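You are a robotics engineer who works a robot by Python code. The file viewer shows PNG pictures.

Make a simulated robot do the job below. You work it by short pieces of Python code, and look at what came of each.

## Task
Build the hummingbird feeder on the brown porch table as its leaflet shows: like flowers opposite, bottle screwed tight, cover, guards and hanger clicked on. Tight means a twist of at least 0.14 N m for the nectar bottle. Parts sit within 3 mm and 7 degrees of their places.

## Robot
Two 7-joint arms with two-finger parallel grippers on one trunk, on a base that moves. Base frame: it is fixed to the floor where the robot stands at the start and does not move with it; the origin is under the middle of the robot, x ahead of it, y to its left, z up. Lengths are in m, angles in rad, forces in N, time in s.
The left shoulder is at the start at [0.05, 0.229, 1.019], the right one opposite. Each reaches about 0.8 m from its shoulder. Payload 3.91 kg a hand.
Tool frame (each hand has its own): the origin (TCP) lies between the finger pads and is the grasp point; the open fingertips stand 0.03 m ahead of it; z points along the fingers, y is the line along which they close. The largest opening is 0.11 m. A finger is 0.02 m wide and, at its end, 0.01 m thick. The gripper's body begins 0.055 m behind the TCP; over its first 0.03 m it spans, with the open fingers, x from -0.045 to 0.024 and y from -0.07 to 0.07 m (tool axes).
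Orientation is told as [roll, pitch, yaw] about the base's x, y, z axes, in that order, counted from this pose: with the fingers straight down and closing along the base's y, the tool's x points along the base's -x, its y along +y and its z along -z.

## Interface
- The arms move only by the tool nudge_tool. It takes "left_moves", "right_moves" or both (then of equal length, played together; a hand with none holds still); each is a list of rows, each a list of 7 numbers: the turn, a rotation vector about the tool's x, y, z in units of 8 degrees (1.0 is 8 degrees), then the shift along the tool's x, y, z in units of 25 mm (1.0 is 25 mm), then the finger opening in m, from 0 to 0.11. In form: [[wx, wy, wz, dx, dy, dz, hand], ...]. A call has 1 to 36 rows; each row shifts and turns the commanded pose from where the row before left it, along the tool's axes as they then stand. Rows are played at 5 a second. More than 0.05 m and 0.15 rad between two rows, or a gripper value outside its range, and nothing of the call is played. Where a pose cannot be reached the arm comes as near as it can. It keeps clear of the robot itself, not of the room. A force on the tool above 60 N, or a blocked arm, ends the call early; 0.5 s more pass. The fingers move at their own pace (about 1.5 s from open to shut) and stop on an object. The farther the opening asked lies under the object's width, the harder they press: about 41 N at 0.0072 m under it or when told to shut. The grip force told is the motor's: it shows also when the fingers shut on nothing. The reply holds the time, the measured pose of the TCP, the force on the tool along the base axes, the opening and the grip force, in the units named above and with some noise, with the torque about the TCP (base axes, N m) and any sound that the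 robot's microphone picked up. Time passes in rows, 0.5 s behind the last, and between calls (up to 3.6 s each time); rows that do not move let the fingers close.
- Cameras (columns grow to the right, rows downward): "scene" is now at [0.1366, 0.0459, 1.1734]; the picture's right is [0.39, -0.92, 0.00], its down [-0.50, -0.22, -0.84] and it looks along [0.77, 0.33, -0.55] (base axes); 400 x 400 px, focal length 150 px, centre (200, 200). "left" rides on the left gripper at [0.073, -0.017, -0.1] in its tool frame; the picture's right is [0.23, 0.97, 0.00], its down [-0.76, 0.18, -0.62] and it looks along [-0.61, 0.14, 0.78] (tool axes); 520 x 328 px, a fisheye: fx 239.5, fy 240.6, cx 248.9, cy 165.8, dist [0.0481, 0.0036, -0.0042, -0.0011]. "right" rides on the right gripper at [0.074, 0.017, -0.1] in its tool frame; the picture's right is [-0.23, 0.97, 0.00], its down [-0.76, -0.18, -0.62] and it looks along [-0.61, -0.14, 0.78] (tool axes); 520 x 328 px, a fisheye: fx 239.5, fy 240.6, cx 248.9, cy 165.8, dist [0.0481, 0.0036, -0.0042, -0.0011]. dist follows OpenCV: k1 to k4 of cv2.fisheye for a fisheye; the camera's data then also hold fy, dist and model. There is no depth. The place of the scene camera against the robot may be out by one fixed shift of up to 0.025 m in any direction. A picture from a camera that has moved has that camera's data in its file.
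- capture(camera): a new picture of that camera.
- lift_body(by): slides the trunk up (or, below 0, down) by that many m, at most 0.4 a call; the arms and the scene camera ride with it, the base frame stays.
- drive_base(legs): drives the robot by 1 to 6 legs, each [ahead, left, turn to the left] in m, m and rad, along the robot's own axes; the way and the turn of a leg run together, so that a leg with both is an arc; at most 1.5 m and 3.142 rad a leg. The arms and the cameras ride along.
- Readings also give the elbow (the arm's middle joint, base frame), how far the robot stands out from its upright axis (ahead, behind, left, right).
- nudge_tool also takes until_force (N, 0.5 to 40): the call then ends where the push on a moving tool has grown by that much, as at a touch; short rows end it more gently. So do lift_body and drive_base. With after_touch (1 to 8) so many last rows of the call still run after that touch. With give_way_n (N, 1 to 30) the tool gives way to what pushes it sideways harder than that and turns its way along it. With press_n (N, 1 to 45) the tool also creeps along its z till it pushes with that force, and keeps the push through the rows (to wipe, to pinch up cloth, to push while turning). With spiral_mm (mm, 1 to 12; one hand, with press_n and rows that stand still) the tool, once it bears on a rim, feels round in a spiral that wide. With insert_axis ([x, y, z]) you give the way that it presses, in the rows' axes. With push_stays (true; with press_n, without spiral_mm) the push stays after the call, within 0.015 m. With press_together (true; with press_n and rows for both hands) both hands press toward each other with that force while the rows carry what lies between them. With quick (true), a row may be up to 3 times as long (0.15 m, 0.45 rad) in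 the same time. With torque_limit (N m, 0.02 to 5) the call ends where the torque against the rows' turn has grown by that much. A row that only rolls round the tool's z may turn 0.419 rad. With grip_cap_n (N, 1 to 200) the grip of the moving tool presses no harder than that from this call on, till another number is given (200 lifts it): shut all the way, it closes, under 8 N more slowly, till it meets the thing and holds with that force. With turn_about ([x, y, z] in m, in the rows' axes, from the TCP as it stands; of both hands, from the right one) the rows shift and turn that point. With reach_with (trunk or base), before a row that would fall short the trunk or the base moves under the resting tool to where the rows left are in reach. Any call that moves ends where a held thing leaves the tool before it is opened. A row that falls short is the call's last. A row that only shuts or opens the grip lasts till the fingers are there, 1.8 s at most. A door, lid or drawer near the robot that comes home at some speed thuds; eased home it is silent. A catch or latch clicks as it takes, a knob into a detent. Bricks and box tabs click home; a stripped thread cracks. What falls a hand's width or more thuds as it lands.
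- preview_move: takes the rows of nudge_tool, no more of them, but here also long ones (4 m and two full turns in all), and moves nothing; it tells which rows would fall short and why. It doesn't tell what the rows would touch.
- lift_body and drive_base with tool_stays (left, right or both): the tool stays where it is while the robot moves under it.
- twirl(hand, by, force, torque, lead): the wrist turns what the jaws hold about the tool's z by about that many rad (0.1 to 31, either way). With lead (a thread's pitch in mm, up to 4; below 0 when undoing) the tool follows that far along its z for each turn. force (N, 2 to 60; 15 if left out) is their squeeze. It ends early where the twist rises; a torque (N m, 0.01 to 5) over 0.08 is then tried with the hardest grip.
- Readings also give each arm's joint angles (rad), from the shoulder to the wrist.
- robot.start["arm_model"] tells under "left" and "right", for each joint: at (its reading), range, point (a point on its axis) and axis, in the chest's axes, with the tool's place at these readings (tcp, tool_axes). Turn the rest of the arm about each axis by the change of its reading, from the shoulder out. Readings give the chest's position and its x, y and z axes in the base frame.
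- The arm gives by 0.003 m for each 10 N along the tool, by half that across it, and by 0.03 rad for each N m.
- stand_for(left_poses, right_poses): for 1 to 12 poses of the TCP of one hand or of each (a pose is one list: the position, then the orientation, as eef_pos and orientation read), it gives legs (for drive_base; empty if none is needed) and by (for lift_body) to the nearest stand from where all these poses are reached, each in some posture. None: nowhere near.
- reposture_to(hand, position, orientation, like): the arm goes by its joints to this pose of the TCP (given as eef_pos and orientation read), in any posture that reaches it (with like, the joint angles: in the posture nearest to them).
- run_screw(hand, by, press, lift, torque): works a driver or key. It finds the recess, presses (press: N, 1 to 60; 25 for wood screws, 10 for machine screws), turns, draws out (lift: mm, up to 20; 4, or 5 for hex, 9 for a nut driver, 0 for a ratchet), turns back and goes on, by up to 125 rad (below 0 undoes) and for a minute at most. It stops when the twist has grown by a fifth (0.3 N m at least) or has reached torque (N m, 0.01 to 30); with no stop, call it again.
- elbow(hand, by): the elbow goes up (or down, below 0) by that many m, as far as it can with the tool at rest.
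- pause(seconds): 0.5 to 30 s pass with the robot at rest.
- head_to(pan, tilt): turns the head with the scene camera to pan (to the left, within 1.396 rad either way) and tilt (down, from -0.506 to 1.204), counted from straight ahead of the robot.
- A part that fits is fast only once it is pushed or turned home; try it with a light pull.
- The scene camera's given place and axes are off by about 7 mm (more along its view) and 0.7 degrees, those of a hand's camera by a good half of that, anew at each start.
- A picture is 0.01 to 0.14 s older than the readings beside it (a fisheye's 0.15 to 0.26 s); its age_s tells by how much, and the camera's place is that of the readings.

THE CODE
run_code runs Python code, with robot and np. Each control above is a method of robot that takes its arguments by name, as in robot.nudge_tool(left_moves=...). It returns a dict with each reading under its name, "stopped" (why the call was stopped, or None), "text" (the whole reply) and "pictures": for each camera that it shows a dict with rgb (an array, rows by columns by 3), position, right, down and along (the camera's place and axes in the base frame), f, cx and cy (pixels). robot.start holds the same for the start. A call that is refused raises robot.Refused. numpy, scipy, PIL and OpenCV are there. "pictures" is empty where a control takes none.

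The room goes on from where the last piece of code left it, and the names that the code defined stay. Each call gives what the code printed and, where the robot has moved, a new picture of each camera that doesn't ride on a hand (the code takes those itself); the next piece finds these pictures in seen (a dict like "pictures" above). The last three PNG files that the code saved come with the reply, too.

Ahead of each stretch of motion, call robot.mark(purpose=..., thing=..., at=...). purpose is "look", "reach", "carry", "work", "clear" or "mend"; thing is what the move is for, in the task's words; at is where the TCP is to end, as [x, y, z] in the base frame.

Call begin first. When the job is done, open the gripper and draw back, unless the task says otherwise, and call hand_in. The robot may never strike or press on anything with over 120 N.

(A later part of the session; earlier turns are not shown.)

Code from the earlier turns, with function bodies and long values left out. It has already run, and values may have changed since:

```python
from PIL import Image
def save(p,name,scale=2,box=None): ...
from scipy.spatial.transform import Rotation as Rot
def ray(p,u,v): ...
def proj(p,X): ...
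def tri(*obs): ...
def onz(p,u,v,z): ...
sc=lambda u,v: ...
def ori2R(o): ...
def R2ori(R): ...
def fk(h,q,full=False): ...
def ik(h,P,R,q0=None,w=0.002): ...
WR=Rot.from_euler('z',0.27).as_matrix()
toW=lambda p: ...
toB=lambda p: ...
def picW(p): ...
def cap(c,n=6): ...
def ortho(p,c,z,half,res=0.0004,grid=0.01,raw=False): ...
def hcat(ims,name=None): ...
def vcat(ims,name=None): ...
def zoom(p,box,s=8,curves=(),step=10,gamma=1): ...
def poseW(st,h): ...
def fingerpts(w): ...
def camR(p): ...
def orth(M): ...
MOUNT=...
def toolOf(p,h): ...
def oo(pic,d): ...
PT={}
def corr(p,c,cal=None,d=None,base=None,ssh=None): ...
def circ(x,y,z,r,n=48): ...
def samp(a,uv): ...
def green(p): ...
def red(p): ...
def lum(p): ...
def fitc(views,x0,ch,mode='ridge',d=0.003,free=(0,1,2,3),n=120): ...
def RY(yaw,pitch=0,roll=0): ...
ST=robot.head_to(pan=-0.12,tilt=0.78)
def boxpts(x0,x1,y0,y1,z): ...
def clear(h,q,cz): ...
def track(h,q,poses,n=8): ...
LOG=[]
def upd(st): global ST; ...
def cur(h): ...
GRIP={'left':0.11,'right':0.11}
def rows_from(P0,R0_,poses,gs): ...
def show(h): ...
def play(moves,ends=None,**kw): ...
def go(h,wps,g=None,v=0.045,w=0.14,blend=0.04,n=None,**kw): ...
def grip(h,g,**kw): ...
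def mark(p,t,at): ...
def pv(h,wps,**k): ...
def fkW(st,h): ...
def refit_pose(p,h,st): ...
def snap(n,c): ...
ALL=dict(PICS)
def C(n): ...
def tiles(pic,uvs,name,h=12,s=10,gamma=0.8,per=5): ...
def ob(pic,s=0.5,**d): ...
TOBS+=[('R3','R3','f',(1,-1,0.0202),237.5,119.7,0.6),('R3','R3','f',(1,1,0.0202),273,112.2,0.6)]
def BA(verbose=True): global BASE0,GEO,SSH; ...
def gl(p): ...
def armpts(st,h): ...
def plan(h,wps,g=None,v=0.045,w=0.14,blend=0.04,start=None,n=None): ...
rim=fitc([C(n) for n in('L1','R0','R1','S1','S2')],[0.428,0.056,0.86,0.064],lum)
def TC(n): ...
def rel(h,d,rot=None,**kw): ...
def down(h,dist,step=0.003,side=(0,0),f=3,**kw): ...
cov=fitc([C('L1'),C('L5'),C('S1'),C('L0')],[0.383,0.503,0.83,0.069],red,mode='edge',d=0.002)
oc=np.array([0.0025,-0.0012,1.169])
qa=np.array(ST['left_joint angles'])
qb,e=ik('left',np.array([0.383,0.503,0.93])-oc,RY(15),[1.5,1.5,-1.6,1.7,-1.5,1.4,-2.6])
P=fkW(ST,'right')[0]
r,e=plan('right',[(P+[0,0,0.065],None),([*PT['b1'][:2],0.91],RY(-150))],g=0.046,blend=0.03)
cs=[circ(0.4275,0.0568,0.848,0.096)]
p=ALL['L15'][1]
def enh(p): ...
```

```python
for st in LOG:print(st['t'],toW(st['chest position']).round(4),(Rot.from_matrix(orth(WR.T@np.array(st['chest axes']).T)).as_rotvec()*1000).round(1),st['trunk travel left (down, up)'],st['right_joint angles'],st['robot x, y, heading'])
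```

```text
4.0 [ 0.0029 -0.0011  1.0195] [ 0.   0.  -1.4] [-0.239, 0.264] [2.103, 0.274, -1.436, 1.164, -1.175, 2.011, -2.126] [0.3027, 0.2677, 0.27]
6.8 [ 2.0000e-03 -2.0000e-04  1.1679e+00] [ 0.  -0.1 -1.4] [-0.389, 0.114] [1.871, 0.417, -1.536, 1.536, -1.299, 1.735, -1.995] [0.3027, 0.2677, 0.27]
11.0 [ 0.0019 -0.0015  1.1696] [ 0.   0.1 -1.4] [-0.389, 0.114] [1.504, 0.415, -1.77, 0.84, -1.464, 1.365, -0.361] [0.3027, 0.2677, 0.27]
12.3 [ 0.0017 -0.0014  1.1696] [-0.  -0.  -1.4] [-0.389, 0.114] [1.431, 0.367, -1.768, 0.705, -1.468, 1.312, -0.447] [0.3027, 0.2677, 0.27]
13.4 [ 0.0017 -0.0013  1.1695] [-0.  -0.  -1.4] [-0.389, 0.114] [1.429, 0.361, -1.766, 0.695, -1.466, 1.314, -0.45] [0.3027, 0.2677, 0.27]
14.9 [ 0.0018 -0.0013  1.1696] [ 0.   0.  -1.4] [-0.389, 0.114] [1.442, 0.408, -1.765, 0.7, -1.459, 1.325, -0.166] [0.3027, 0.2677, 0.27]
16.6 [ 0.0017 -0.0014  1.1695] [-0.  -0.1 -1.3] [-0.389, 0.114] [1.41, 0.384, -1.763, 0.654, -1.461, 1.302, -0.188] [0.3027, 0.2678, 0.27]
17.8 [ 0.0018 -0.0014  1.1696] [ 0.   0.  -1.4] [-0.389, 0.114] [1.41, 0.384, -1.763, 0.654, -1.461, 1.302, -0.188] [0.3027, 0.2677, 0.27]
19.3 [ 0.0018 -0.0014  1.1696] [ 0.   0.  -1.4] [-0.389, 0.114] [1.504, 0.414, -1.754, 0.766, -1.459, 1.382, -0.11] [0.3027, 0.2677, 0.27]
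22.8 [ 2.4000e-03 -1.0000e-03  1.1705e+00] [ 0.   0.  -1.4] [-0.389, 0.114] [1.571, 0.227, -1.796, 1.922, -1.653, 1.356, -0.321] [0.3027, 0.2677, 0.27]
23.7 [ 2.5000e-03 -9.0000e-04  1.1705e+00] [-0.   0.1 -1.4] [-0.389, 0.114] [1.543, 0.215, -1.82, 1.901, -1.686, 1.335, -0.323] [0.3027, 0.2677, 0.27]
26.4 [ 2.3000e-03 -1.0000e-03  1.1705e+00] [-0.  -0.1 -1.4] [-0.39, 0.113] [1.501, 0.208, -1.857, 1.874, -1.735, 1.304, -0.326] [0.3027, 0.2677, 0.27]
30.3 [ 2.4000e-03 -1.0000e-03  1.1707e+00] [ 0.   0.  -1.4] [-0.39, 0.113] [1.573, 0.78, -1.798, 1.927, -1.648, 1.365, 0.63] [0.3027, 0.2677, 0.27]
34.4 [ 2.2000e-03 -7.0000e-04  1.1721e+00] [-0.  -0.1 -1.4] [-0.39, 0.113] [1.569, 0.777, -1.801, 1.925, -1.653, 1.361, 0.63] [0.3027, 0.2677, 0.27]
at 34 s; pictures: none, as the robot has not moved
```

```python
def fk0(st,h):
    P,R=fk(h,st[h+'_joint angles']);A=orth(WR.T@np.array(st['chest axes']).T);return toW(st['chest position'])+A@P,orth(A@R)
for n,(c,p) in ALL.items():
    if c!='scene' and 'raw' in p:
        st=p['st'];F,RF=fk0(st,c);E,RE=poseW(st,c);t,M=MOUNT[c];Rc=p['raw'][1]@M.T;Pc=p['raw'][0]-RF@t
        print(n,st['t'],((E-F)*1000).round(1),((Pc-F)*1000).round(1),(Rot.from_matrix(RE@RF.T).as_rotvec()*1000).round(1),(Rot.from_matrix(Rc@RF.T).as_rotvec()*1000).round(1))
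d=np.array([poseW(st,'left')[0]-fk0(st,'left')[0] for st in LOG[1:-1]])*1000;print(d.mean(0),d.std(0))
tiles('R14',[(100,52),(288,17),(395,60),(256,100),(499,78),(339,57),(303,193),(218,124),(226,149),(294,108)],'a.png')
tiles('L15',[(52,110),(418,22)],'b.png')
tiles('R11',[(195,205),(327,163)],'c.png')
```

```text
L1 4.0 [-0.6 -0.3 -0.8] [-0.8 -0.8 -1.1] [0.7 0.4 1.6] [0.7 0.1 0.6]
R1 4.0 [-0.4  0.1 -0.2] [0.5 0.4 0.6] [ 1.5 -2.   2. ] [ 1.2 -1.6  0.9]
R3 11.0 [ 0.6 -0.  -0.5] [ 2.1  0.5 -0.5] [ 0.3 -3.9 -1. ] [0.1 0.2 1.7]
R4 11.0 [ 0.6 -0.  -0.5] [ 2.1  0.5 -0.5] [ 0.3 -3.9 -1. ] [0.1 0.2 1.7]
R5 13.4 [ 0.4 -0.5  0.2] [ 2.9 -1.   0.1] [ 0.8  0.  -1.4] [-2.8  0.5  0.6]
L5 13.4 [ 1.2 -0.8 -0.9] [-0.4  0.7 -0.8] [-1.5 -0.2  1.7] [-0.4 -0.5 -0.9]
R6 13.4 [ 0.4 -0.5  0.2] [ 2.9 -1.   0.1] [ 0.8  0.  -1.4] [-2.8  0.5  0.6]
R7 14.9 [ 1.   0.5 -0.6] [2.7 0.9 0.3] [ 0.4 -0.5  1.2] [1.6 0.8 3.7]
R8 16.6 [0.5 1.8 0.1] [3.4 0.6 0.7] [ 0.5 -0.8 -0.7] [1.3 0.4 2.5]
R9 17.8 [0.4 1.9 0.1] [3.3 0.8 0.7] [ 0.5 -0.9 -0.6] [1.2 0.4 2.7]
R10 19.3 [ 0.6  1.3 -1.3] [3.5 1.1 0.4] [-0.6  1.2  0.1] [-2.2  0.5  4. ]
R11 22.8 [-1.  -1.  -0.1] [ 1.8  0.6 -0.5] [ 0.6 -1.3  0.8] [0.3 0.8 3.3]
L11 22.8 [ 0.2 -1.3 -0.5] [-1.3  0.3 -0.4] [1.8 0.8 0.1] [ 1.2  0.4 -2.6]
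R12 23.7 [-0.6  0.1 -0.4] [ 3.2 -0.3 -0.1] [ 0.2 -0.7 -0.5] [-2.6  1.3  0.6]
L12 23.7 [ 0.2 -1.3 -0.5] [-1.3  0.3 -0.3] [1.8 0.8 0.1] [ 1.   0.3 -2.6]
R13 26.4 [-1.1 -0.4 -0.3] [ 0.9 -0.1 -0.1] [ 1.9 -0.2  1.5] [ 0.4 -0.   3.6]
L13 26.4 [ 0.1 -1.3 -0.5] [-1.3  0.3 -0.4] [1.8 0.9 0.1] [ 1.   0.5 -2.6]
R14 30.3 [-0.1  0.8  0.6] [ 1.8 -1.4  1. ] [-0.8 -1.2  1. ] [-0.2 -1.   3.3]
L14 30.3 [ 0.2 -1.3 -0.7] [-1.3  0.3 -0.6] [1.8 0.8 0.1] [ 0.9  0.3 -2.6]
L15 34.4 [ 0.1 -1.   0.6] [-0.3 -1.4  0.8] [ 0.1 -1.  -1.9] [ 0.5 -1.8 -2.2]
[ 0.72859061 -0.94294862 -0.83959647] [0.54167595 0.25346483 0.22024704]
at 34 s; pictures: a.png, b.png, c.png
```

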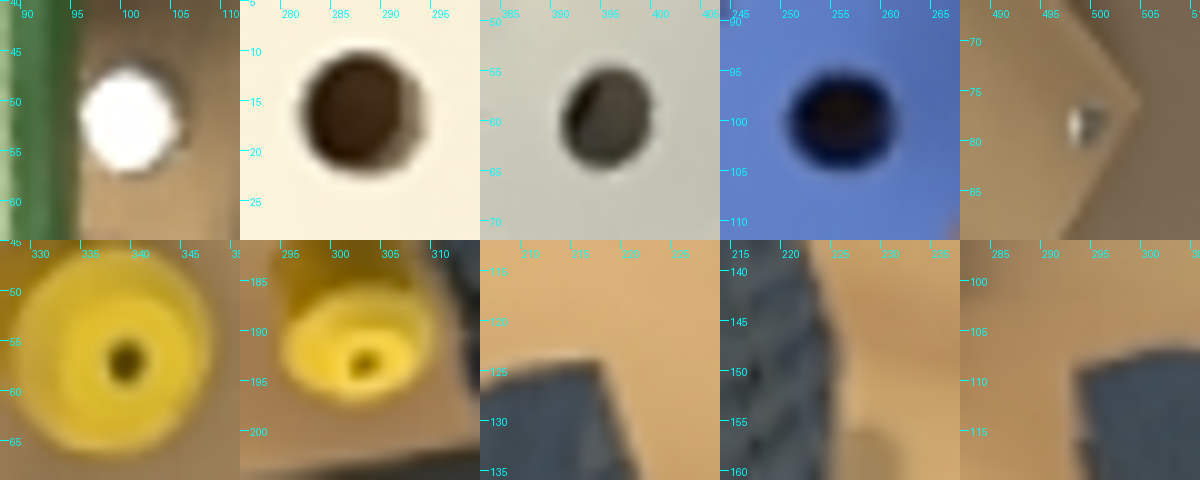

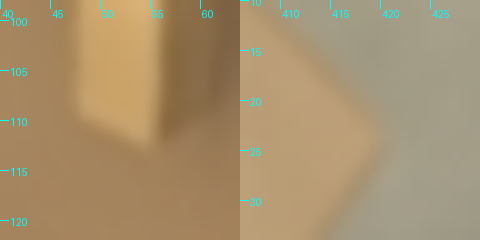

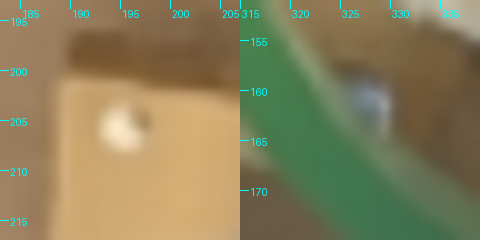

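```python
fkW=fk0
for n,(c,p) in ALL.items():
    if c!='scene' and 'raw' in p:refit_pose(p,c,p['st'])
ob('R14',0.4,tabR=(100.4,51.8),w1=(288.2,16.4),w2=(395.7,59.8),b1=(256.1,100))
ob('R11',0.5,bNL=(195.5,205.6))
ob('L15',0.7,r2f=(51.5,111.5),tFL=(420.8,23.8))
TOBS[:]=[t for t in TOBS if t[0]!='R6']
TOBS+=[('R6','R6','f',(1,-1,0.0213),237.5,119.7,0.6),('R6','R6','f',(1,1,0.0213),273,112.2,0.6),('R14','R14','f',(1,-1,0.0465),218.1,123.8,0.6),('R14','R14','f',(1,1,0.0465),293.1,108.8,0.6)]
BA(['tabL','tabR','nL','w1','w2','b1','b2','bFL','tFL','r2f'])
rim=fitc([C(n) for n in('L1','R0','R1','S1','S2','R13','R14')],rim,lum,d=0.0025);print('rim',rim)
rch=lambda p:np.asarray(p['rgb'],float)[...,0]/255
print('socket top',fitc([C('L15'),C('L1'),C('S1'),C('L0')],[0.383,0.503,0.853,0.016],lambda p:-rch(p),mode='edge',d=0.0015))
for z in(0.828,0.831):print('edge',fitc([C('L15')],[0.383,0.503,z,0.068],red,mode='edge',d=0.001,free=(0,1,3)))
tips=[(224.9,48.5),(303.3,87.8),(263.2,150.2),(193.3,121.5)]
for z in(0.843,0.846,0.849):
    X=np.array([onz(C('L15'),u,v,z) for u,v in tips]);c=X.mean(0);D=X-c;print(c.round(4),np.linalg.norm(D,axis=1).round(4),np.degrees(np.arctan2(D[:,1],D[:,0])).round(1))
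for z in(0.85,0.853):print(fitc([C('L15')],[0.383,0.503,z,0.016],lambda p:-rch(p),mode='edge',d=0.001,free=(0,1,3)))
```

```text
S1 f (1, 1, 0.11) [ 3.2 -0.2]
cost 33.83940447848494 357 9
left [ 0.1  0.6 -7.7 -3.1 -5.1  1.6 -2.2] [0.3 0.6 0.8 2.5 2.1 1.7 1.8]
right [-6.6  1.1  0.9 -0.   8.6 -5.7  1.8] [0.2 0.6 0.7 2.5 1.8 1.6 1.8]
scene [ -2.9  -1.4   4.4 -10.8   9.    0.8  -0.7] [3.4 5.1 4.6 2.7 2.6 2.1 2.6]
[ 0.0094  0.0294  0.0224 -0.0632  0.0249  0.0455] [ 0.0001  0.0004 -0.0008] [ 0.0007  0.0149 -0.0088]
b1 [ 0.422  -0.1756  0.8361] [0.7 0.6 1. ]
b2 [ 0.4117 -0.2454  0.8361] [1.  1.1 1. ]
bFL [ 0.5485 -0.1317  0.8277] [0.8 0.7 1. ]
nL [ 0.6695 -0.2877  0.8283] [0.9 1.2 1. ]
r2f [0.4882 0.3127 0.8287] [1.2 1.  1.5]
tFL [0.2396 0.605  0.819 ] [1.2 1.4 0.7]
tabL [0.4269 0.1523 0.8248] [0.9 0.9 1. ]
tabR [ 0.4271 -0.0396  0.8248] [0.7 0.7 1. ]
w1 [ 0.4893 -0.1762  0.8361] [0.6 0.6 1. ]
w2 [ 0.4945 -0.2684  0.8362] [0.7 0.9 1. ]
S0 [-0.1 -0.   0.2  0.3 -0.5  0.1]
L0 [ 0.3  0.   0.2 -0.4 -1.9 -0.2]
R0 [-0.3  0.  -0.2  0.3  1.2  0.2]
S1 [ 0.   0.   0.  -0.6  0.1 -1.1]
L1 [-0.  -0.1 -0.2  0.3  0.3 -1. ]
R1 [-0.1  0.4  0.1  1.4  0.4 -1.8]
S2 [ 0.   0.1 -0.   0.1 -0.2 -1. ]
R6 [ 0.3 -0.5  0.4 -1.3 -0.2 -1.7]
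S5 [ 0.  -0.  -0.2  0.2  0.7  1.5]
R14 [ 0.1  0.7 -0.3  1.2 -0.   4.1]
R11 [ 0.1 -0.3  0.4 -1.2 -0.1  0.5]
L15 [-0.5 -0.2  0.4 -0.3  0.6 -1.1]
rim [0.4283 0.0561 0.8604 0.0629]
socket top [0.3838 0.502  0.8526 0.0159]
edge [0.3845 0.5025 0.828  0.0696]
edge [0.3834 0.502  0.831  0.0686]
[0.3859 0.5032 0.843 ] [0.0489 0.0488 0.0488 0.0489] [-133.4  136.7   46.8  -43.3]
[0.3847 0.5026 0.846 ] [0.0481 0.048  0.048  0.0481] [-133.4  136.7   46.8  -43.3]
[0.3835 0.502  0.849 ] [0.0473 0.0472 0.0472 0.0473] [-133.4  136.7   46.8  -43.3]
[0.3845 0.5025 0.85   0.0164]
[0.3833 0.5019 0.853  0.0161]
at 34 s; pictures: none, as the robot has not moved
```

```python
def to(h,T,R=None,via=(),**kw):
    P,R0_=fkW(ST,h);rot=None if R is None else Rot.from_matrix(R@R0_.T).as_rotvec()
    rel(h,[np.array(x)-P for x in (*via,T)],rot,**kw)
mark('reach','cover',[0.3843,0.5024,0.863])
to('left',[0.3843,0.5024,0.863],RY(15),g=0.058,v=0.02)
snap('L16','left')
print(fitc([TC('L16')],[0,0,0.033,0.069],red,mode='edge',d=0.001,free=(0,1,3)),fitc([TC('L16')],[0,0,0.011,0.016],lambda p:-rch(p),mode='edge',d=0.001,free=(0,1,3)))
zoom(C('L16'),(100,0,420,230),3,[circ(0.3843,0.5024,0.83,0.069),circ(0.3843,0.5024,0.852,0.016)],step=50).save('a.png')
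```

```text
left t 35.8 stop: None 
 pos [0.3833 0.5014 0.8623] fk [0.3842 0.5025 0.8625] ori [ 0.   0.3 15.1] F [-0.5 -0.3  1.2] T [-0.01  0.    0.01] w 0.0582 0.1 
 q [0.979, 1.456, -1.299, 1.63, -1.656, 1.265, -2.697] elbow [0.099 0.531 1.145] trunk [-0.393, 0.11]
 >> left joints allow a turn about the tool's z of: [0.175, -5.585]
[ 0.0016 -0.0012  0.033   0.0678] [ 0.0026 -0.0011  0.011   0.0157]
at 36 s; pictures: scene, a.png
```

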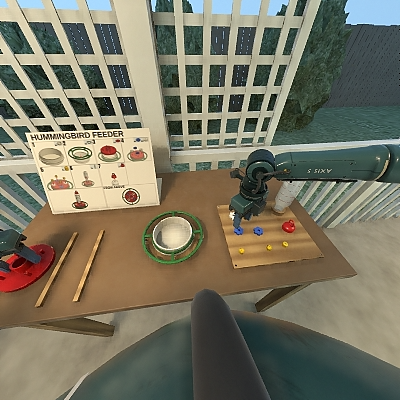

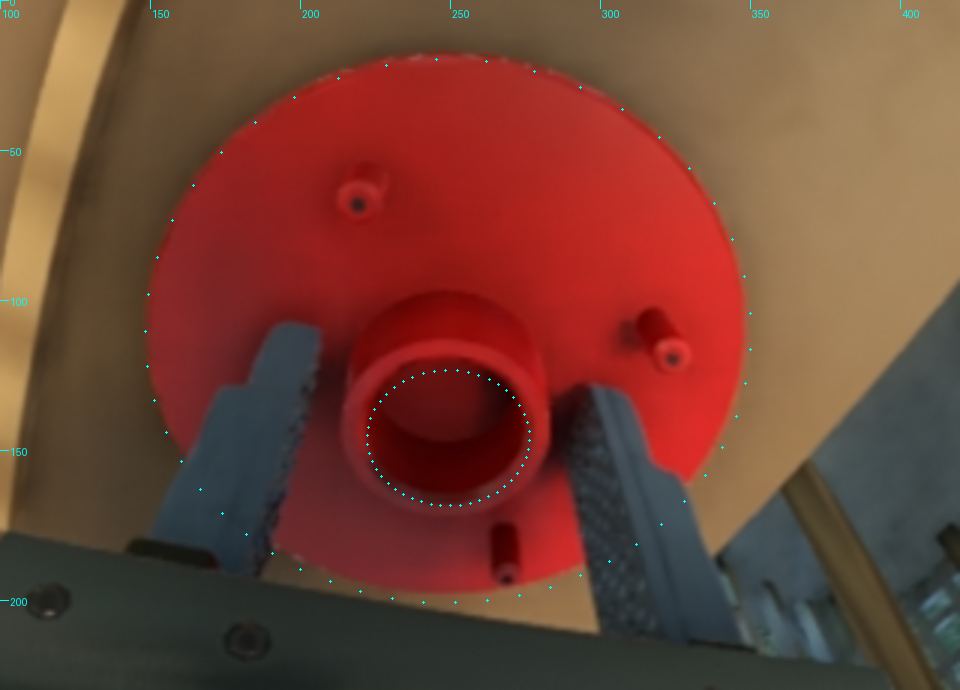

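```python
play({'left':[[0,0,0,0,0,0,0.0],[0,0,0,0,0,0,0.0]]})
snap('L17','left')
ct=fitc([TC('L17')],[0,0,0.034,0.069],red,mode='edge',d=0.001,free=(0,1,3));print(ct,fitc([TC('L17')],[0,0,0.013,0.016],lambda p:-rch(p),mode='edge',d=0.001,free=(0,1,3)))
assert 0.034<ST['left_gripper_width']<0.046
BC=np.array([0.4278,0.0563])
P=fkW(ST,'left')[0];R=RY(13.3);T=np.r_[BC,0.916]-R@[ct[0],ct[1],0]
mark('carry','cover',T)
to('left',T,R,via=[P+[0,0,0.065],T+[0,0,0.02]],blend=0.05)
snap('L18','left');snap('R18','right');snap('S18','scene')
cs=[circ(*BC,0.847,0.096),np.array([PT['tabL'],PT['tabR']])]
zoom(C('L18'),(60,0,460,230),3,cs,step=50).save('a.png')
zoom(C('R18'),(0,0,160,200),5,cs+[circ(*rim)],step=50).save('b.png')
```

```text
left t 36.8 stop: None 
 pos [0.3834 0.5015 0.8622] fk [0.3844 0.5024 0.8625] ori [ 0.   0.3 14.5] F [ 0.2 -0.1 -0.5] T [0.   0.05 0.04] w 0.0412 40.6 
 q [0.979, 1.456, -1.299, 1.63, -1.656, 1.264, -2.705] elbow [0.099 0.531 1.145] trunk [-0.393, 0.11]
 >> left joints allow a turn about the tool's z of: [0.175, -5.585]
[-0.0006  0.0001  0.034   0.0696] [ 0.001  -0.0001  0.013   0.0151]
left t 40.2 stop: None 
 pos [0.4266 0.0544 0.9166] fk [0.4267 0.0552 0.9144] ori [-0.1 -0.2 13.3] F [ 0.  -0.3  0. ] T [-0.01 -0.02  0.02] w 0.0412 40.6 
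 q [1.211, 0.422, -1.353, 1.77, -1.883, 1.695, -1.614] elbow [0.327 0.334 1.074] trunk [-0.393, 0.11]
 >> left joints allow a turn about the tool's z of: [1.396, -4.712]
at 40 s; pictures: scene, a.png, b.png
```

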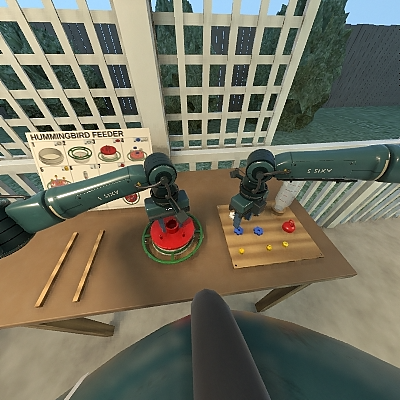

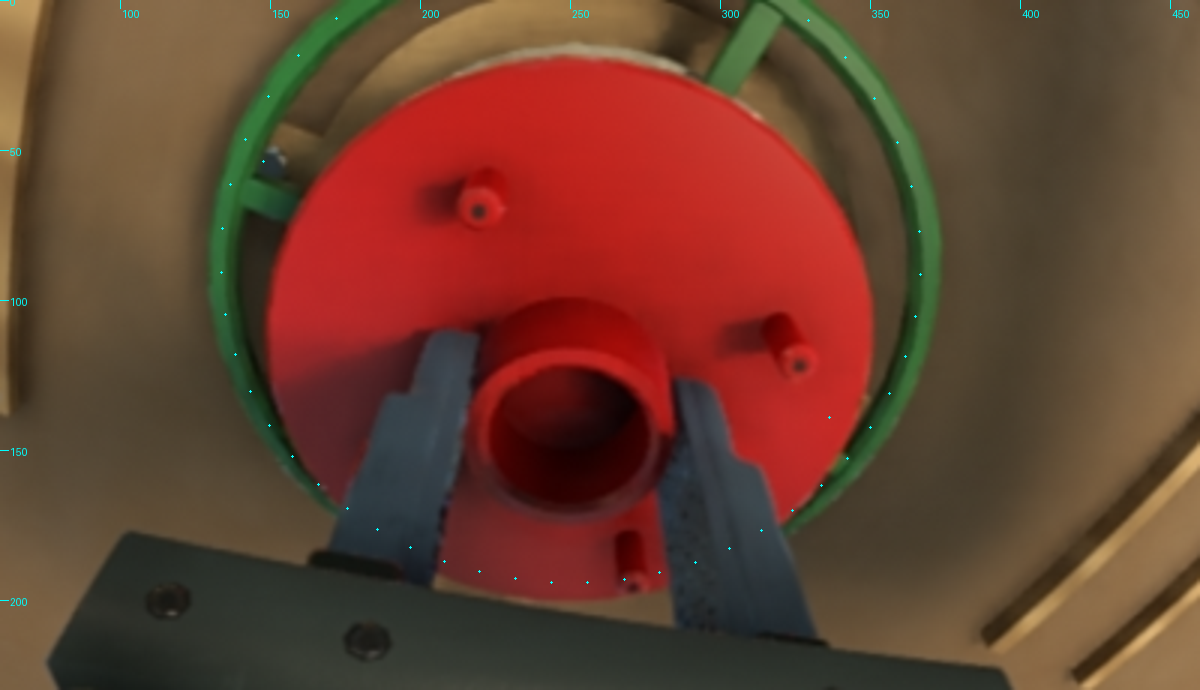

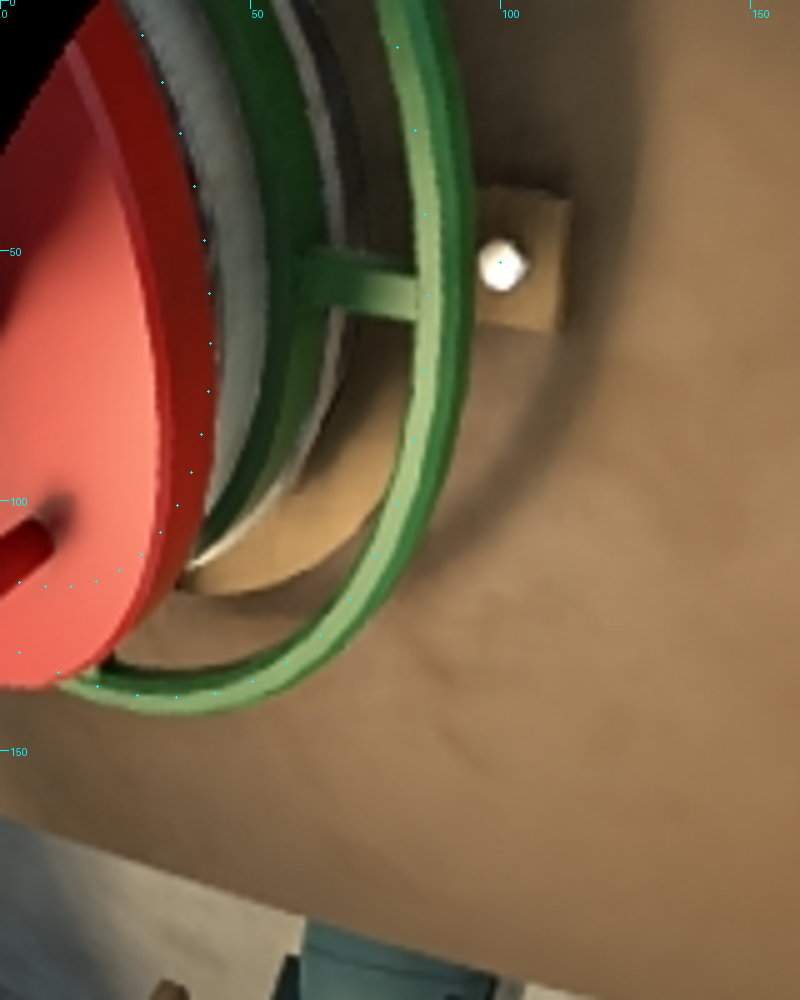

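```python
P,R=fkW(ST,'left')
for z in(0.845,0.847):
    print('ring L18',fitc([C('L18')],[*BC,z,0.096],green,d=0.006,free=(0,1,3)),'R18',fitc([C('R18')],[*BC,z,0.096],green,d=0.006,free=(0,1,3)))
for z in(0.032,0.034):
    c=fitc([TC('L18')],[0,0,z,0.069],red,mode='edge',d=0.001,free=(0,1,3));print(c,P+R@c[:3])
q=corr(ALL['R14'][1],'right');print('rim R14',fitc([q],rim,lum,d=0.0025,free=(0,1)),'ring',fitc([q],[*BC,0.845,0.0965],green,d=0.006,free=(0,1)),fitc([C('R18')],[*BC,0.845,0.0965],green,d=0.006,free=(0,1)))
print('L14 rim/ring',fitc([C('L14')],rim,lum,d=0.0025,free=(0,1,3)),fitc([C('L14')],[*BC,0.845,0.0965],green,d=0.006,free=(0,1,3)))
c=P+R@[0,0,0.033]
zoom(C('R18'),(0,0,100,150),7,[circ(*c,0.069,96),circ(c[0],c[1],c[2]-0.01,0.069,96)],step=10).save('b.png')
tips=[(219.7,70.5),(326.3,121.7),(271.3,195)]
X=np.array([onz(C('L18'),u,v,P[2]-0.015) for u,v in tips]);print(X,(X[0]+X[2])/2,np.degrees(np.arctan2(*(X[2]-X[0])[[1,0]])))
ortho(C('L18'),BC,0.848,0.11,0.00025,0.01).save('a.png')
```

```text
ring L18 [0.4312 0.0593 0.845  0.0986] R18 [0.4306 0.0549 0.845  0.0986]
ring L18 [0.4304 0.0588 0.847  0.0974] R18 [0.4314 0.0524 0.847  0.0975]
[ 0.0005 -0.      0.032   0.0686] [0.42629787 0.05511247 0.88239254]
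[-0.0007  0.0002  0.034   0.0696] [0.42742319 0.05558625 0.88039524]
rim R14 [0.4293 0.0552 0.8604 0.0629] ring [0.4303 0.053  0.845  0.0965] [0.429  0.053  0.845  0.0965]
L14 rim/ring [0.4294 0.0583 0.8604 0.063 ] [0.4306 0.0579 0.845  0.0977]
[[0.39346026 0.0215243  0.89939358]
 [0.39287015 0.08858466 0.89939358]
 [0.45975062 0.08917224 0.89939358]] [0.42660544 0.05534827 0.89939358] 45.580722695175034
at 40 s; pictures: b.png, a.png
```

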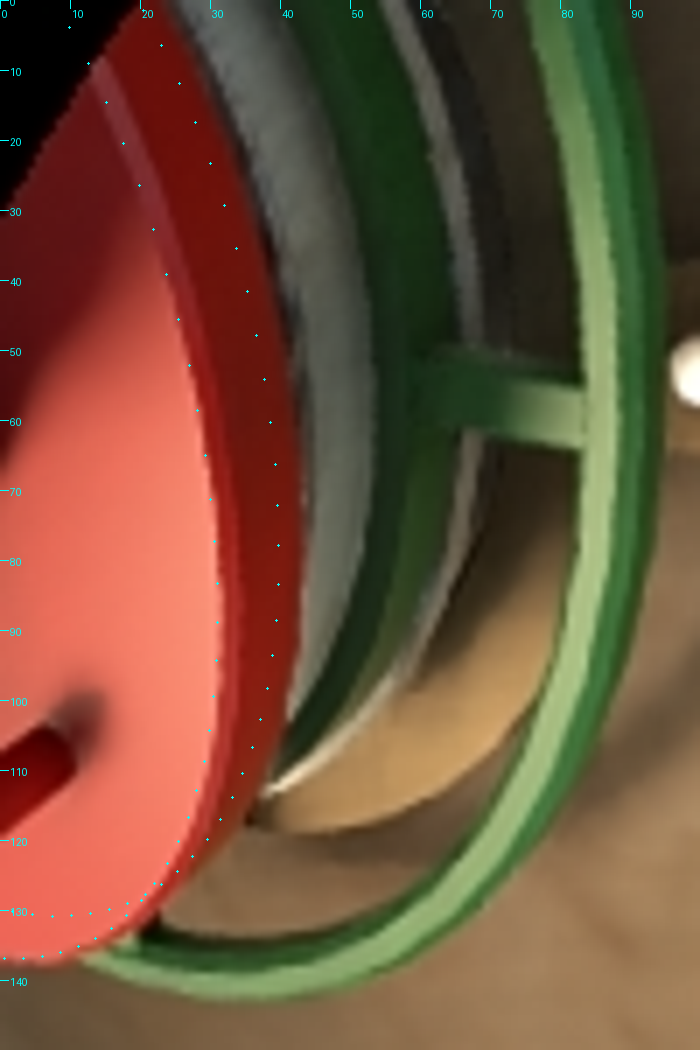

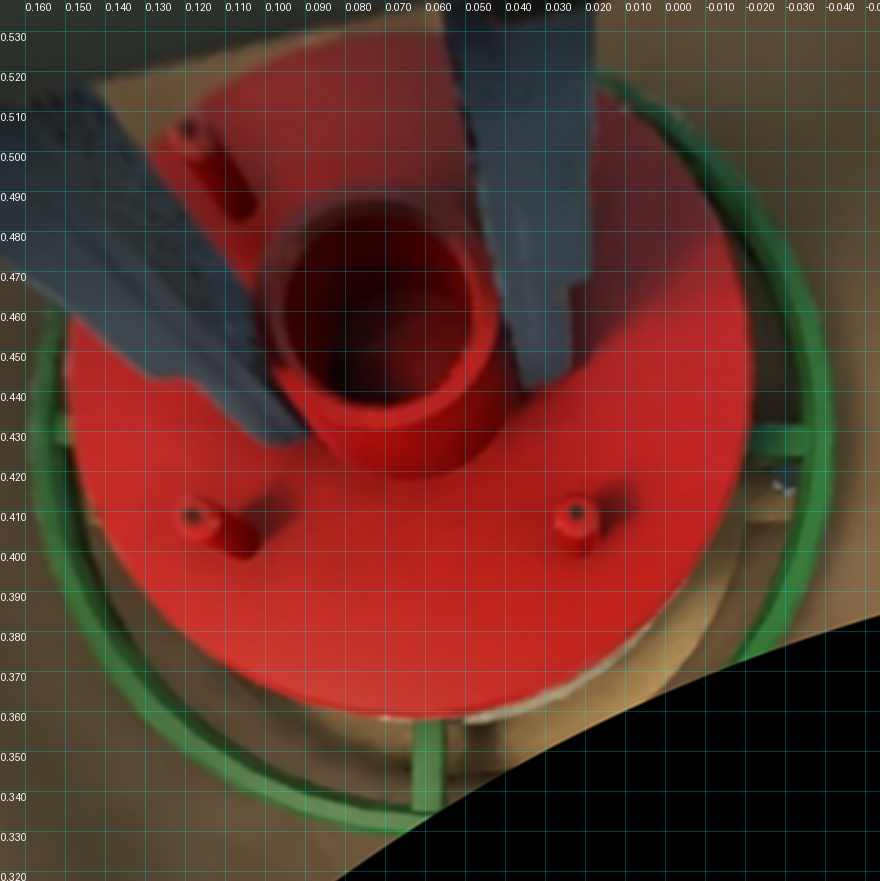

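```python
def down(h,dist,step=0.003,side=(0,0),f=3,k=2,**kw):
    R=orth(fkW(ST,h)[1]);n=int(np.ceil(dist/step));rows=[]
    for i in range(n):
        d=np.array([0,0,-dist/n])+(np.r_[side,0]/k if i<k else 0)
        rows.append([0,0,0,*[float(x) for x in R.T@d/0.025],GRIP[h]])
    play({h:rows},until_force=f,**kw)
mark('carry','cover',[0.429,0.0585,0.897])
down('left',0.022,step=0.002,side=(0.0022,0.0032),f=4)
snap('L19','left');snap('R19','right')
P,R=fkW(ST,'left')
print('ring L19',fitc([C('L19')],[*BC,0.847,0.096],green,d=0.006,free=(0,1,3)),P+R@[0,0,0.033])
zoom(C('L19'),(60,0,460,230),3,cs,step=50).save('a.png')
zoom(C('R19'),(0,0,110,150),7,step=10).save('b.png')
```

```text
left t 42.7 stop: stopped in row 10 (left hand): the force on the tool changed by as much as was asked; the commanded pose now lies on the row's line, as far along as the tool got 
 pos [0.4307 0.0581 0.9009] fk [0.4308 0.0594 0.9006] ori [-0.3 -0.1 13.3] F [ 0.7 -1.3  1.3] T [-0.18  0.03  0.03] w 0.0415 40.5 
 q [1.192, 0.433, -1.367, 1.751, -1.902, 1.663, -1.641] elbow [0.322 0.339 1.069] trunk [-0.392, 0.111]
 >> left joints allow a turn about the tool's z of: [1.396, -4.712]
 >> stopped in row 10 (left hand): the force on the tool changed by as much as was asked; the commanded pose now lies on the row's line, as far along as the tool got
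ring L19 [0.4284 0.0585 0.847  0.0963] [0.43079198 0.05925518 0.86757391]
at 43 s; pictures: scene, a.png, b.png
```

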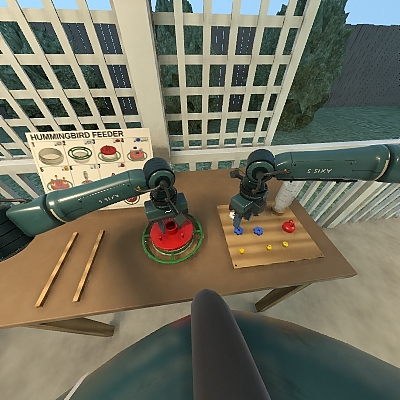

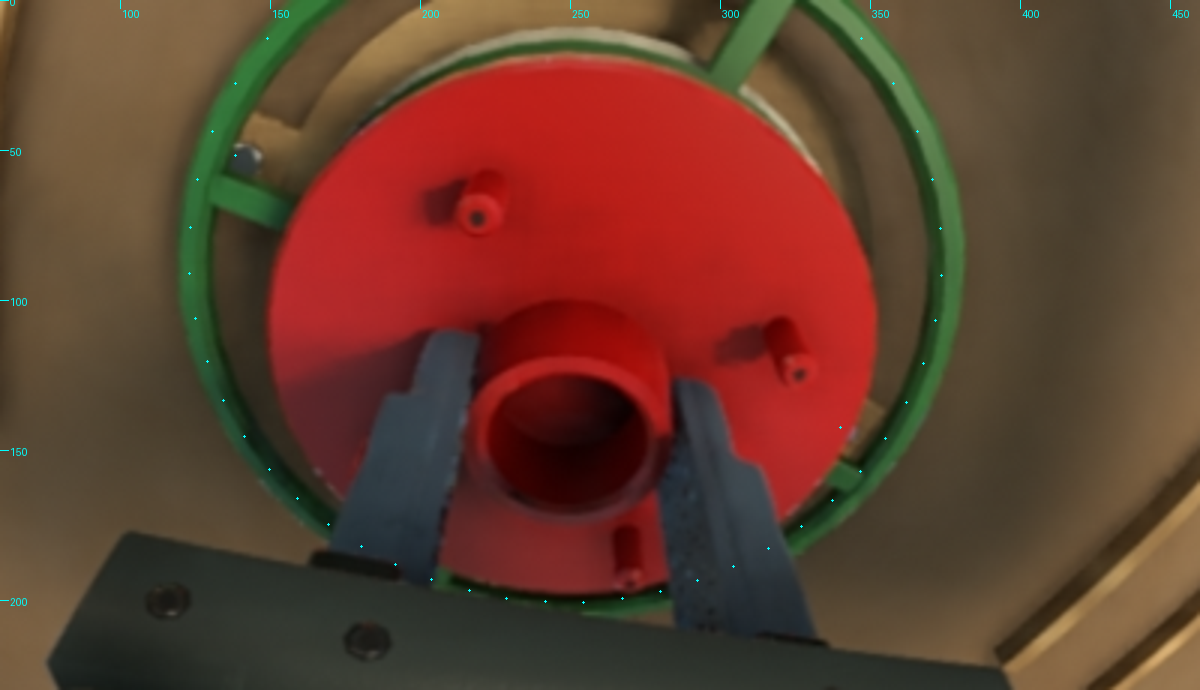

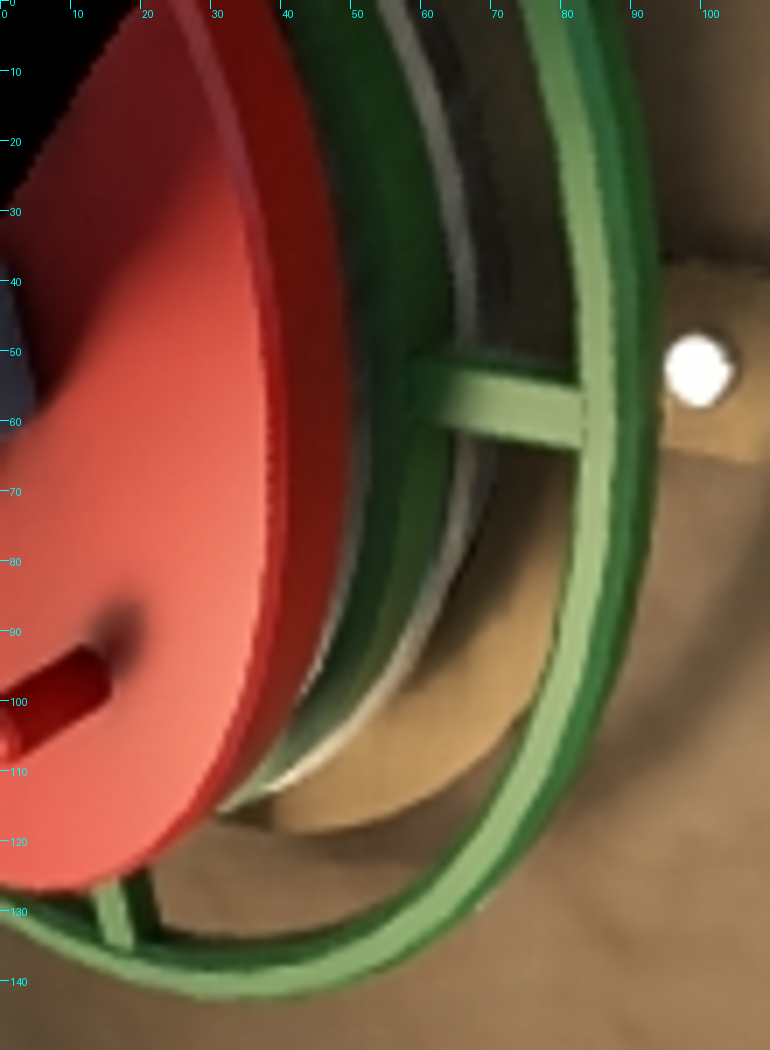

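```python
R=fkW(ST,'left')[1]
rw=lambda h,d,g=None:[0,0,0,*[float(x) for x in fkW(ST,h)[1].T@np.array(d)/0.025],GRIP[h] if g is None else g]
mark('work','cover',[0.428,0.058,0.897])
play({'left':[rw('left',[-0.0014,-0.0007,0.0002])]*2+[rw('left',[0,0,0])]+[rw('left',[0,0,-0.0012])]*6},until_force=5)
snap('L20','left');snap('R20','right')
P,R=fkW(ST,'left')
print('ring L20',fitc([C('L20')],[*BC,0.847,0.096],green,d=0.006,free=(0,1,3)),P+R@[0,0,0.033])
zoom(C('L20'),(60,0,460,230),3,cs,step=50).save('a.png')
hcat([zoom(C(n),(0,0,90,150),7,step=10) for n in('R19','R20')],'b.png')
```

```text
left t 45.1 stop: stopped in row 9 (left hand): the force on the tool changed by as much as was asked; the commanded pose now lies on the row's line, as far along as the tool got 
 pos [0.4276 0.0582 0.8979] fk [0.4269 0.0573 0.8985] ori [ 0.2 -0.4 13.3] F [ 0.4  0.4 -2.1] T [ 0.02 -0.01  0.02] w 0.0415 40.8 
 q [1.187, 0.431, -1.377, 1.763, -1.915, 1.662, -1.628] elbow [0.325 0.34  1.066] trunk [-0.392, 0.111]
 >> left joints allow a turn about the tool's z of: [1.396, -4.712]
 >> heard: snap
 >> stopped in row 9 (left hand): the force on the tool changed by as much as was asked; the commanded pose now lies on the row's line, as far along as the tool got
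ring L20 [0.428  0.0576 0.847  0.0975] [0.42709131 0.05742625 0.86545166]
at 45 s; pictures: scene, a.png, b.png
```

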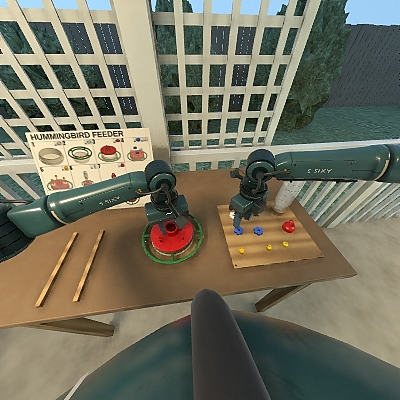

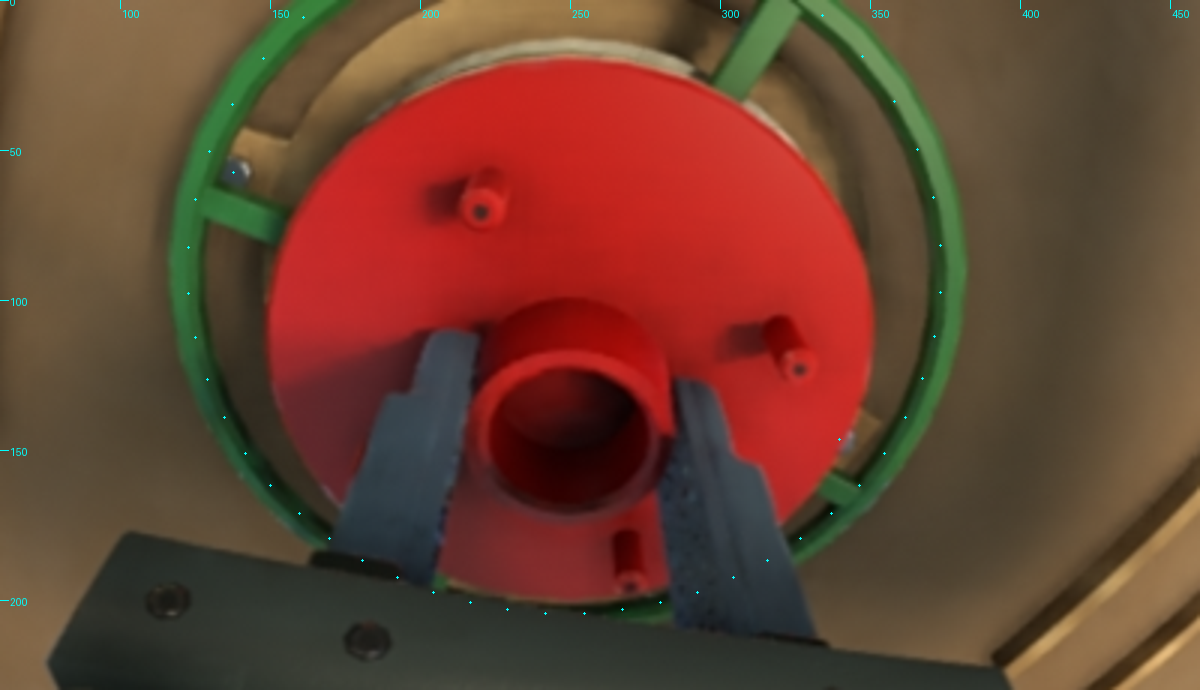

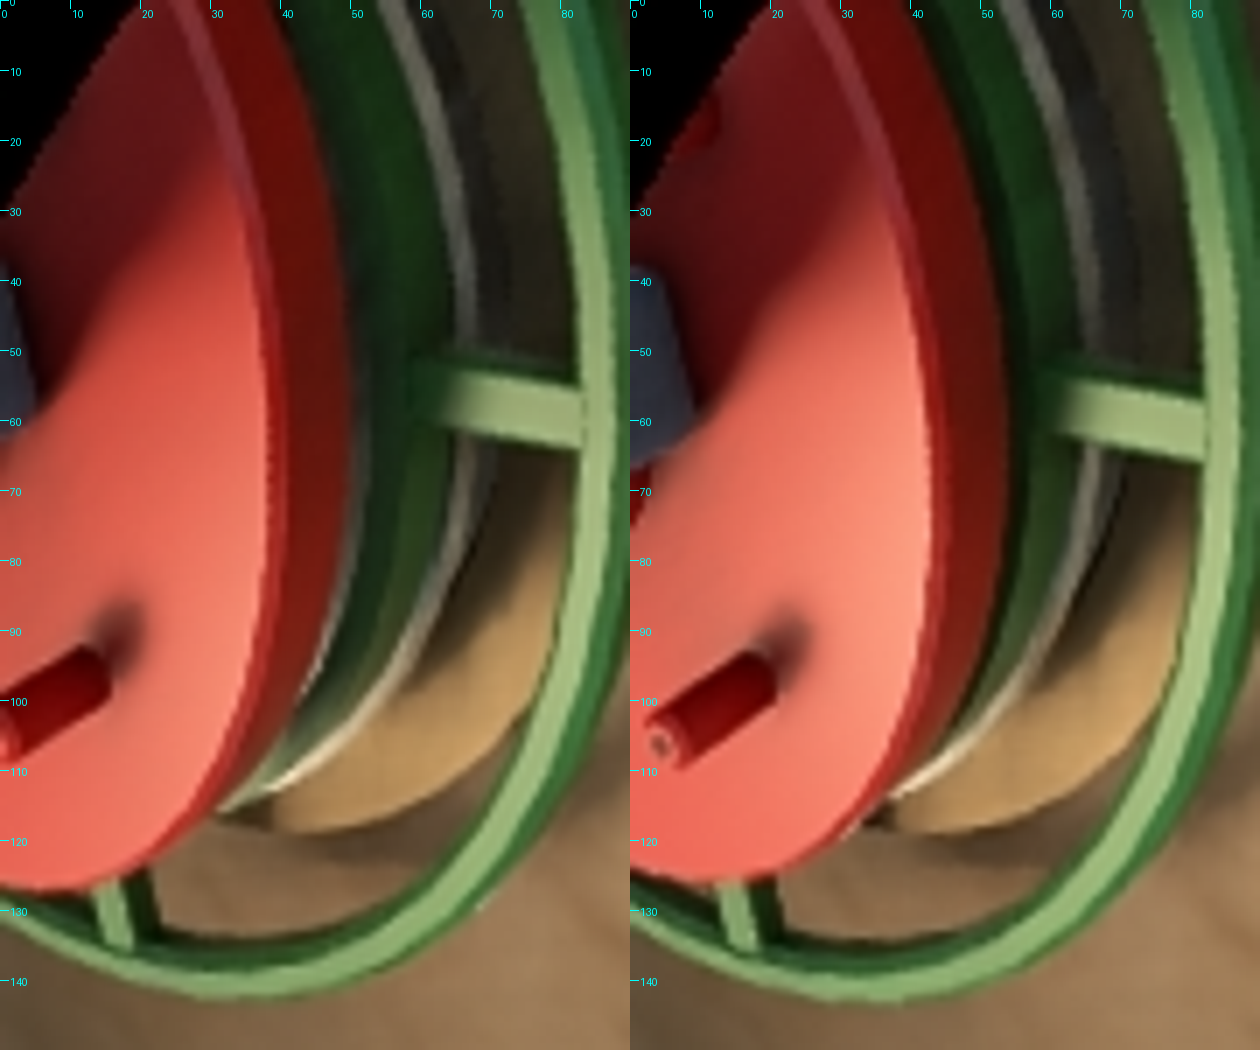

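```python
play({'left':[rw('left',[0,0,-0.0012])]*4+[rw('left',[0,0,0])]*2},until_force=20)
snap('R21','right')
play({'left':[rw('left',[0,0,0.0013])]*4+[rw('left',[0,0,0])]*2})
snap('R22','right')
hcat([zoom(C(n),(30,0,120,150),5,step=10) for n in('R19','R21','R22')],'b.png')
df=lambda a,b,box,s=5:Image.fromarray(np.clip(128+(ALL[b][1]['rgb']-ALL[a][1]['rgb'])*2,0,255).astype(np.uint8)).crop(box).resize(((box[2]-box[0])*s,(box[3]-box[1])*s))
hcat([df('R19',n,(30,0,120,150)) for n in('R20','R21','R22')],'a.png')
```

```text
left t 46.5 stop: None 
 pos [0.4278 0.0581 0.8978] fk [0.4279 0.0589 0.8984] ori [ 0.2 -0.5 13.3] F [-0.6  1.7 10.3] T [0.09 0.1  0.03] w 0.0415 40.3 
 q [1.187, 0.431, -1.377, 1.759, -1.916, 1.66, -1.628] elbow [0.325 0.34  1.066] trunk [-0.392, 0.111]
 >> left joints allow a turn about the tool's z of: [1.396, -4.712]
left t 47.8 stop: None 
 pos [0.4278 0.0581 0.8983] fk [0.4261 0.0583 0.8988] ori [ 0.2 -0.4 13.3] F [ 0.2 -0.8 -0.8] T [0.01 0.03 0.01] w 0.0415 40.4 
 q [1.189, 0.431, -1.377, 1.763, -1.915, 1.662, -1.627] elbow [0.321 0.34  1.068] trunk [-0.392, 0.111]
 >> left joints allow a turn about the tool's z of: [1.396, -4.712]
at 48 s; pictures: scene, b.png, a.png
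```

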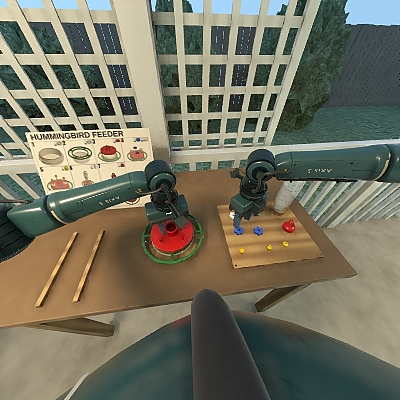

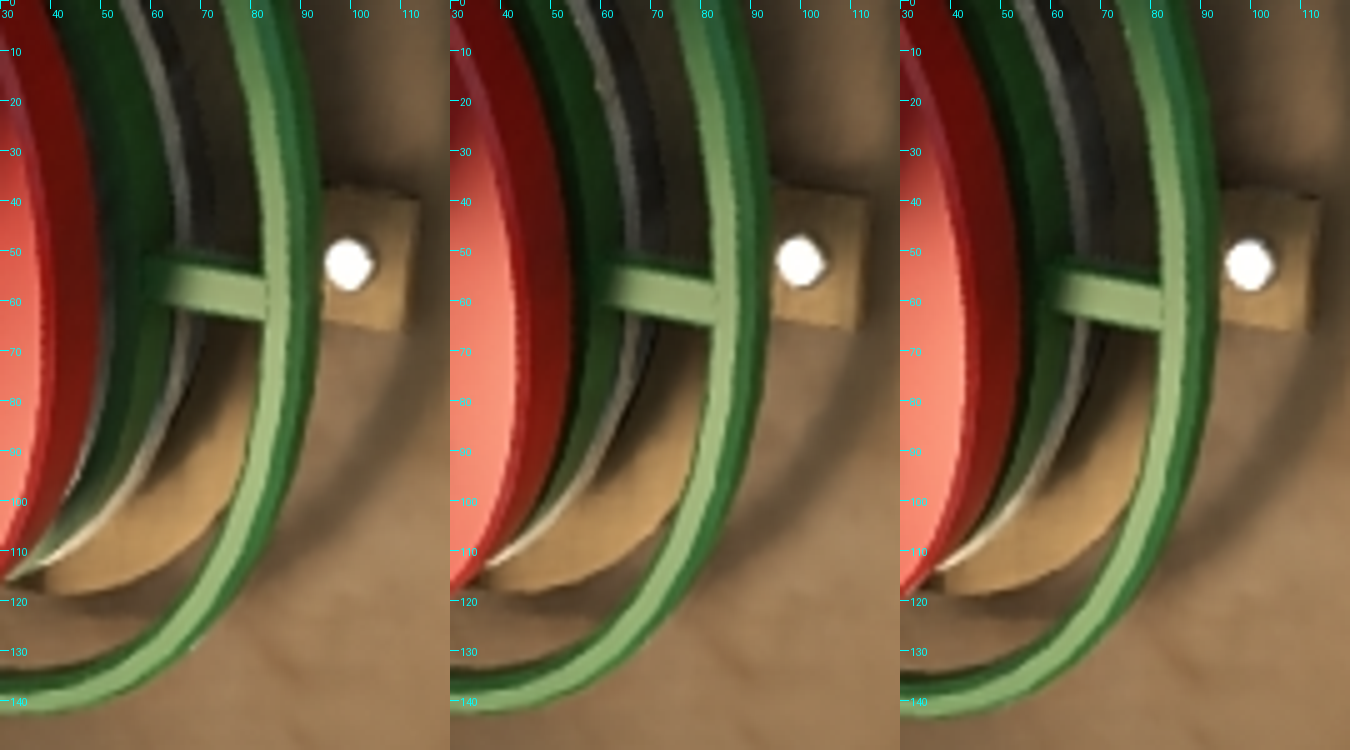

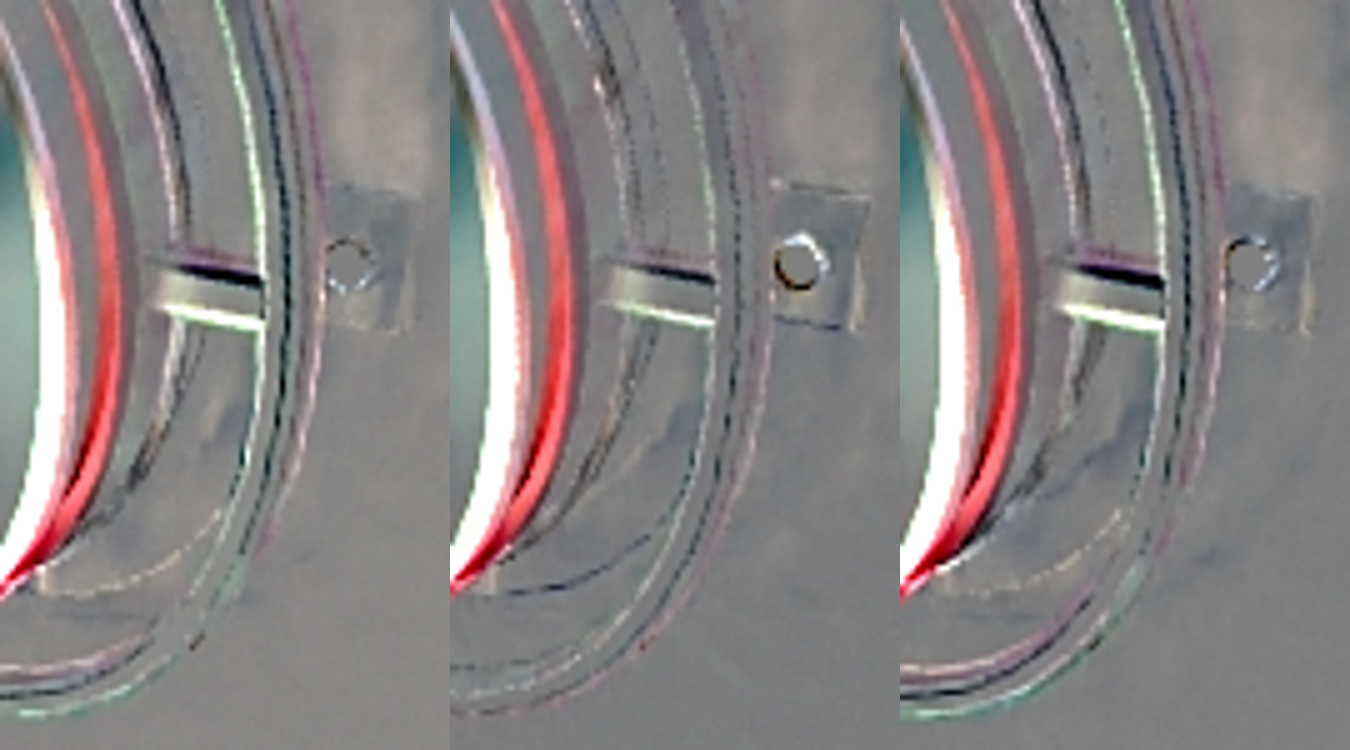

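```python
play({'left':[rw('left',[0,0,0.00125])]*2+[rw('left',[0,0,0])]*2})
snap('R23','right');snap('L23','left')
hcat([df('R22','R23',(0,0,120,150)),df('L20','L23',(110,0,390,210),3)],'a.png')
```

```text
left t 48.7 stop: None 
 pos [0.4279 0.0576 0.9   ] fk [0.4263 0.0589 0.8997] ori [ 0.2 -0.4 13.3] F [-0.2  0.1 -2.4] T [0.01 0.02 0.02] w 0.0415 40.7 
 q [1.19, 0.433, -1.375, 1.763, -1.911, 1.663, -1.627] elbow [0.322 0.341 1.068] trunk [-0.392, 0.111]
 >> left joints allow a turn about the tool's z of: [1.396, -4.712]
at 49 s; pictures: scene, a.png
```

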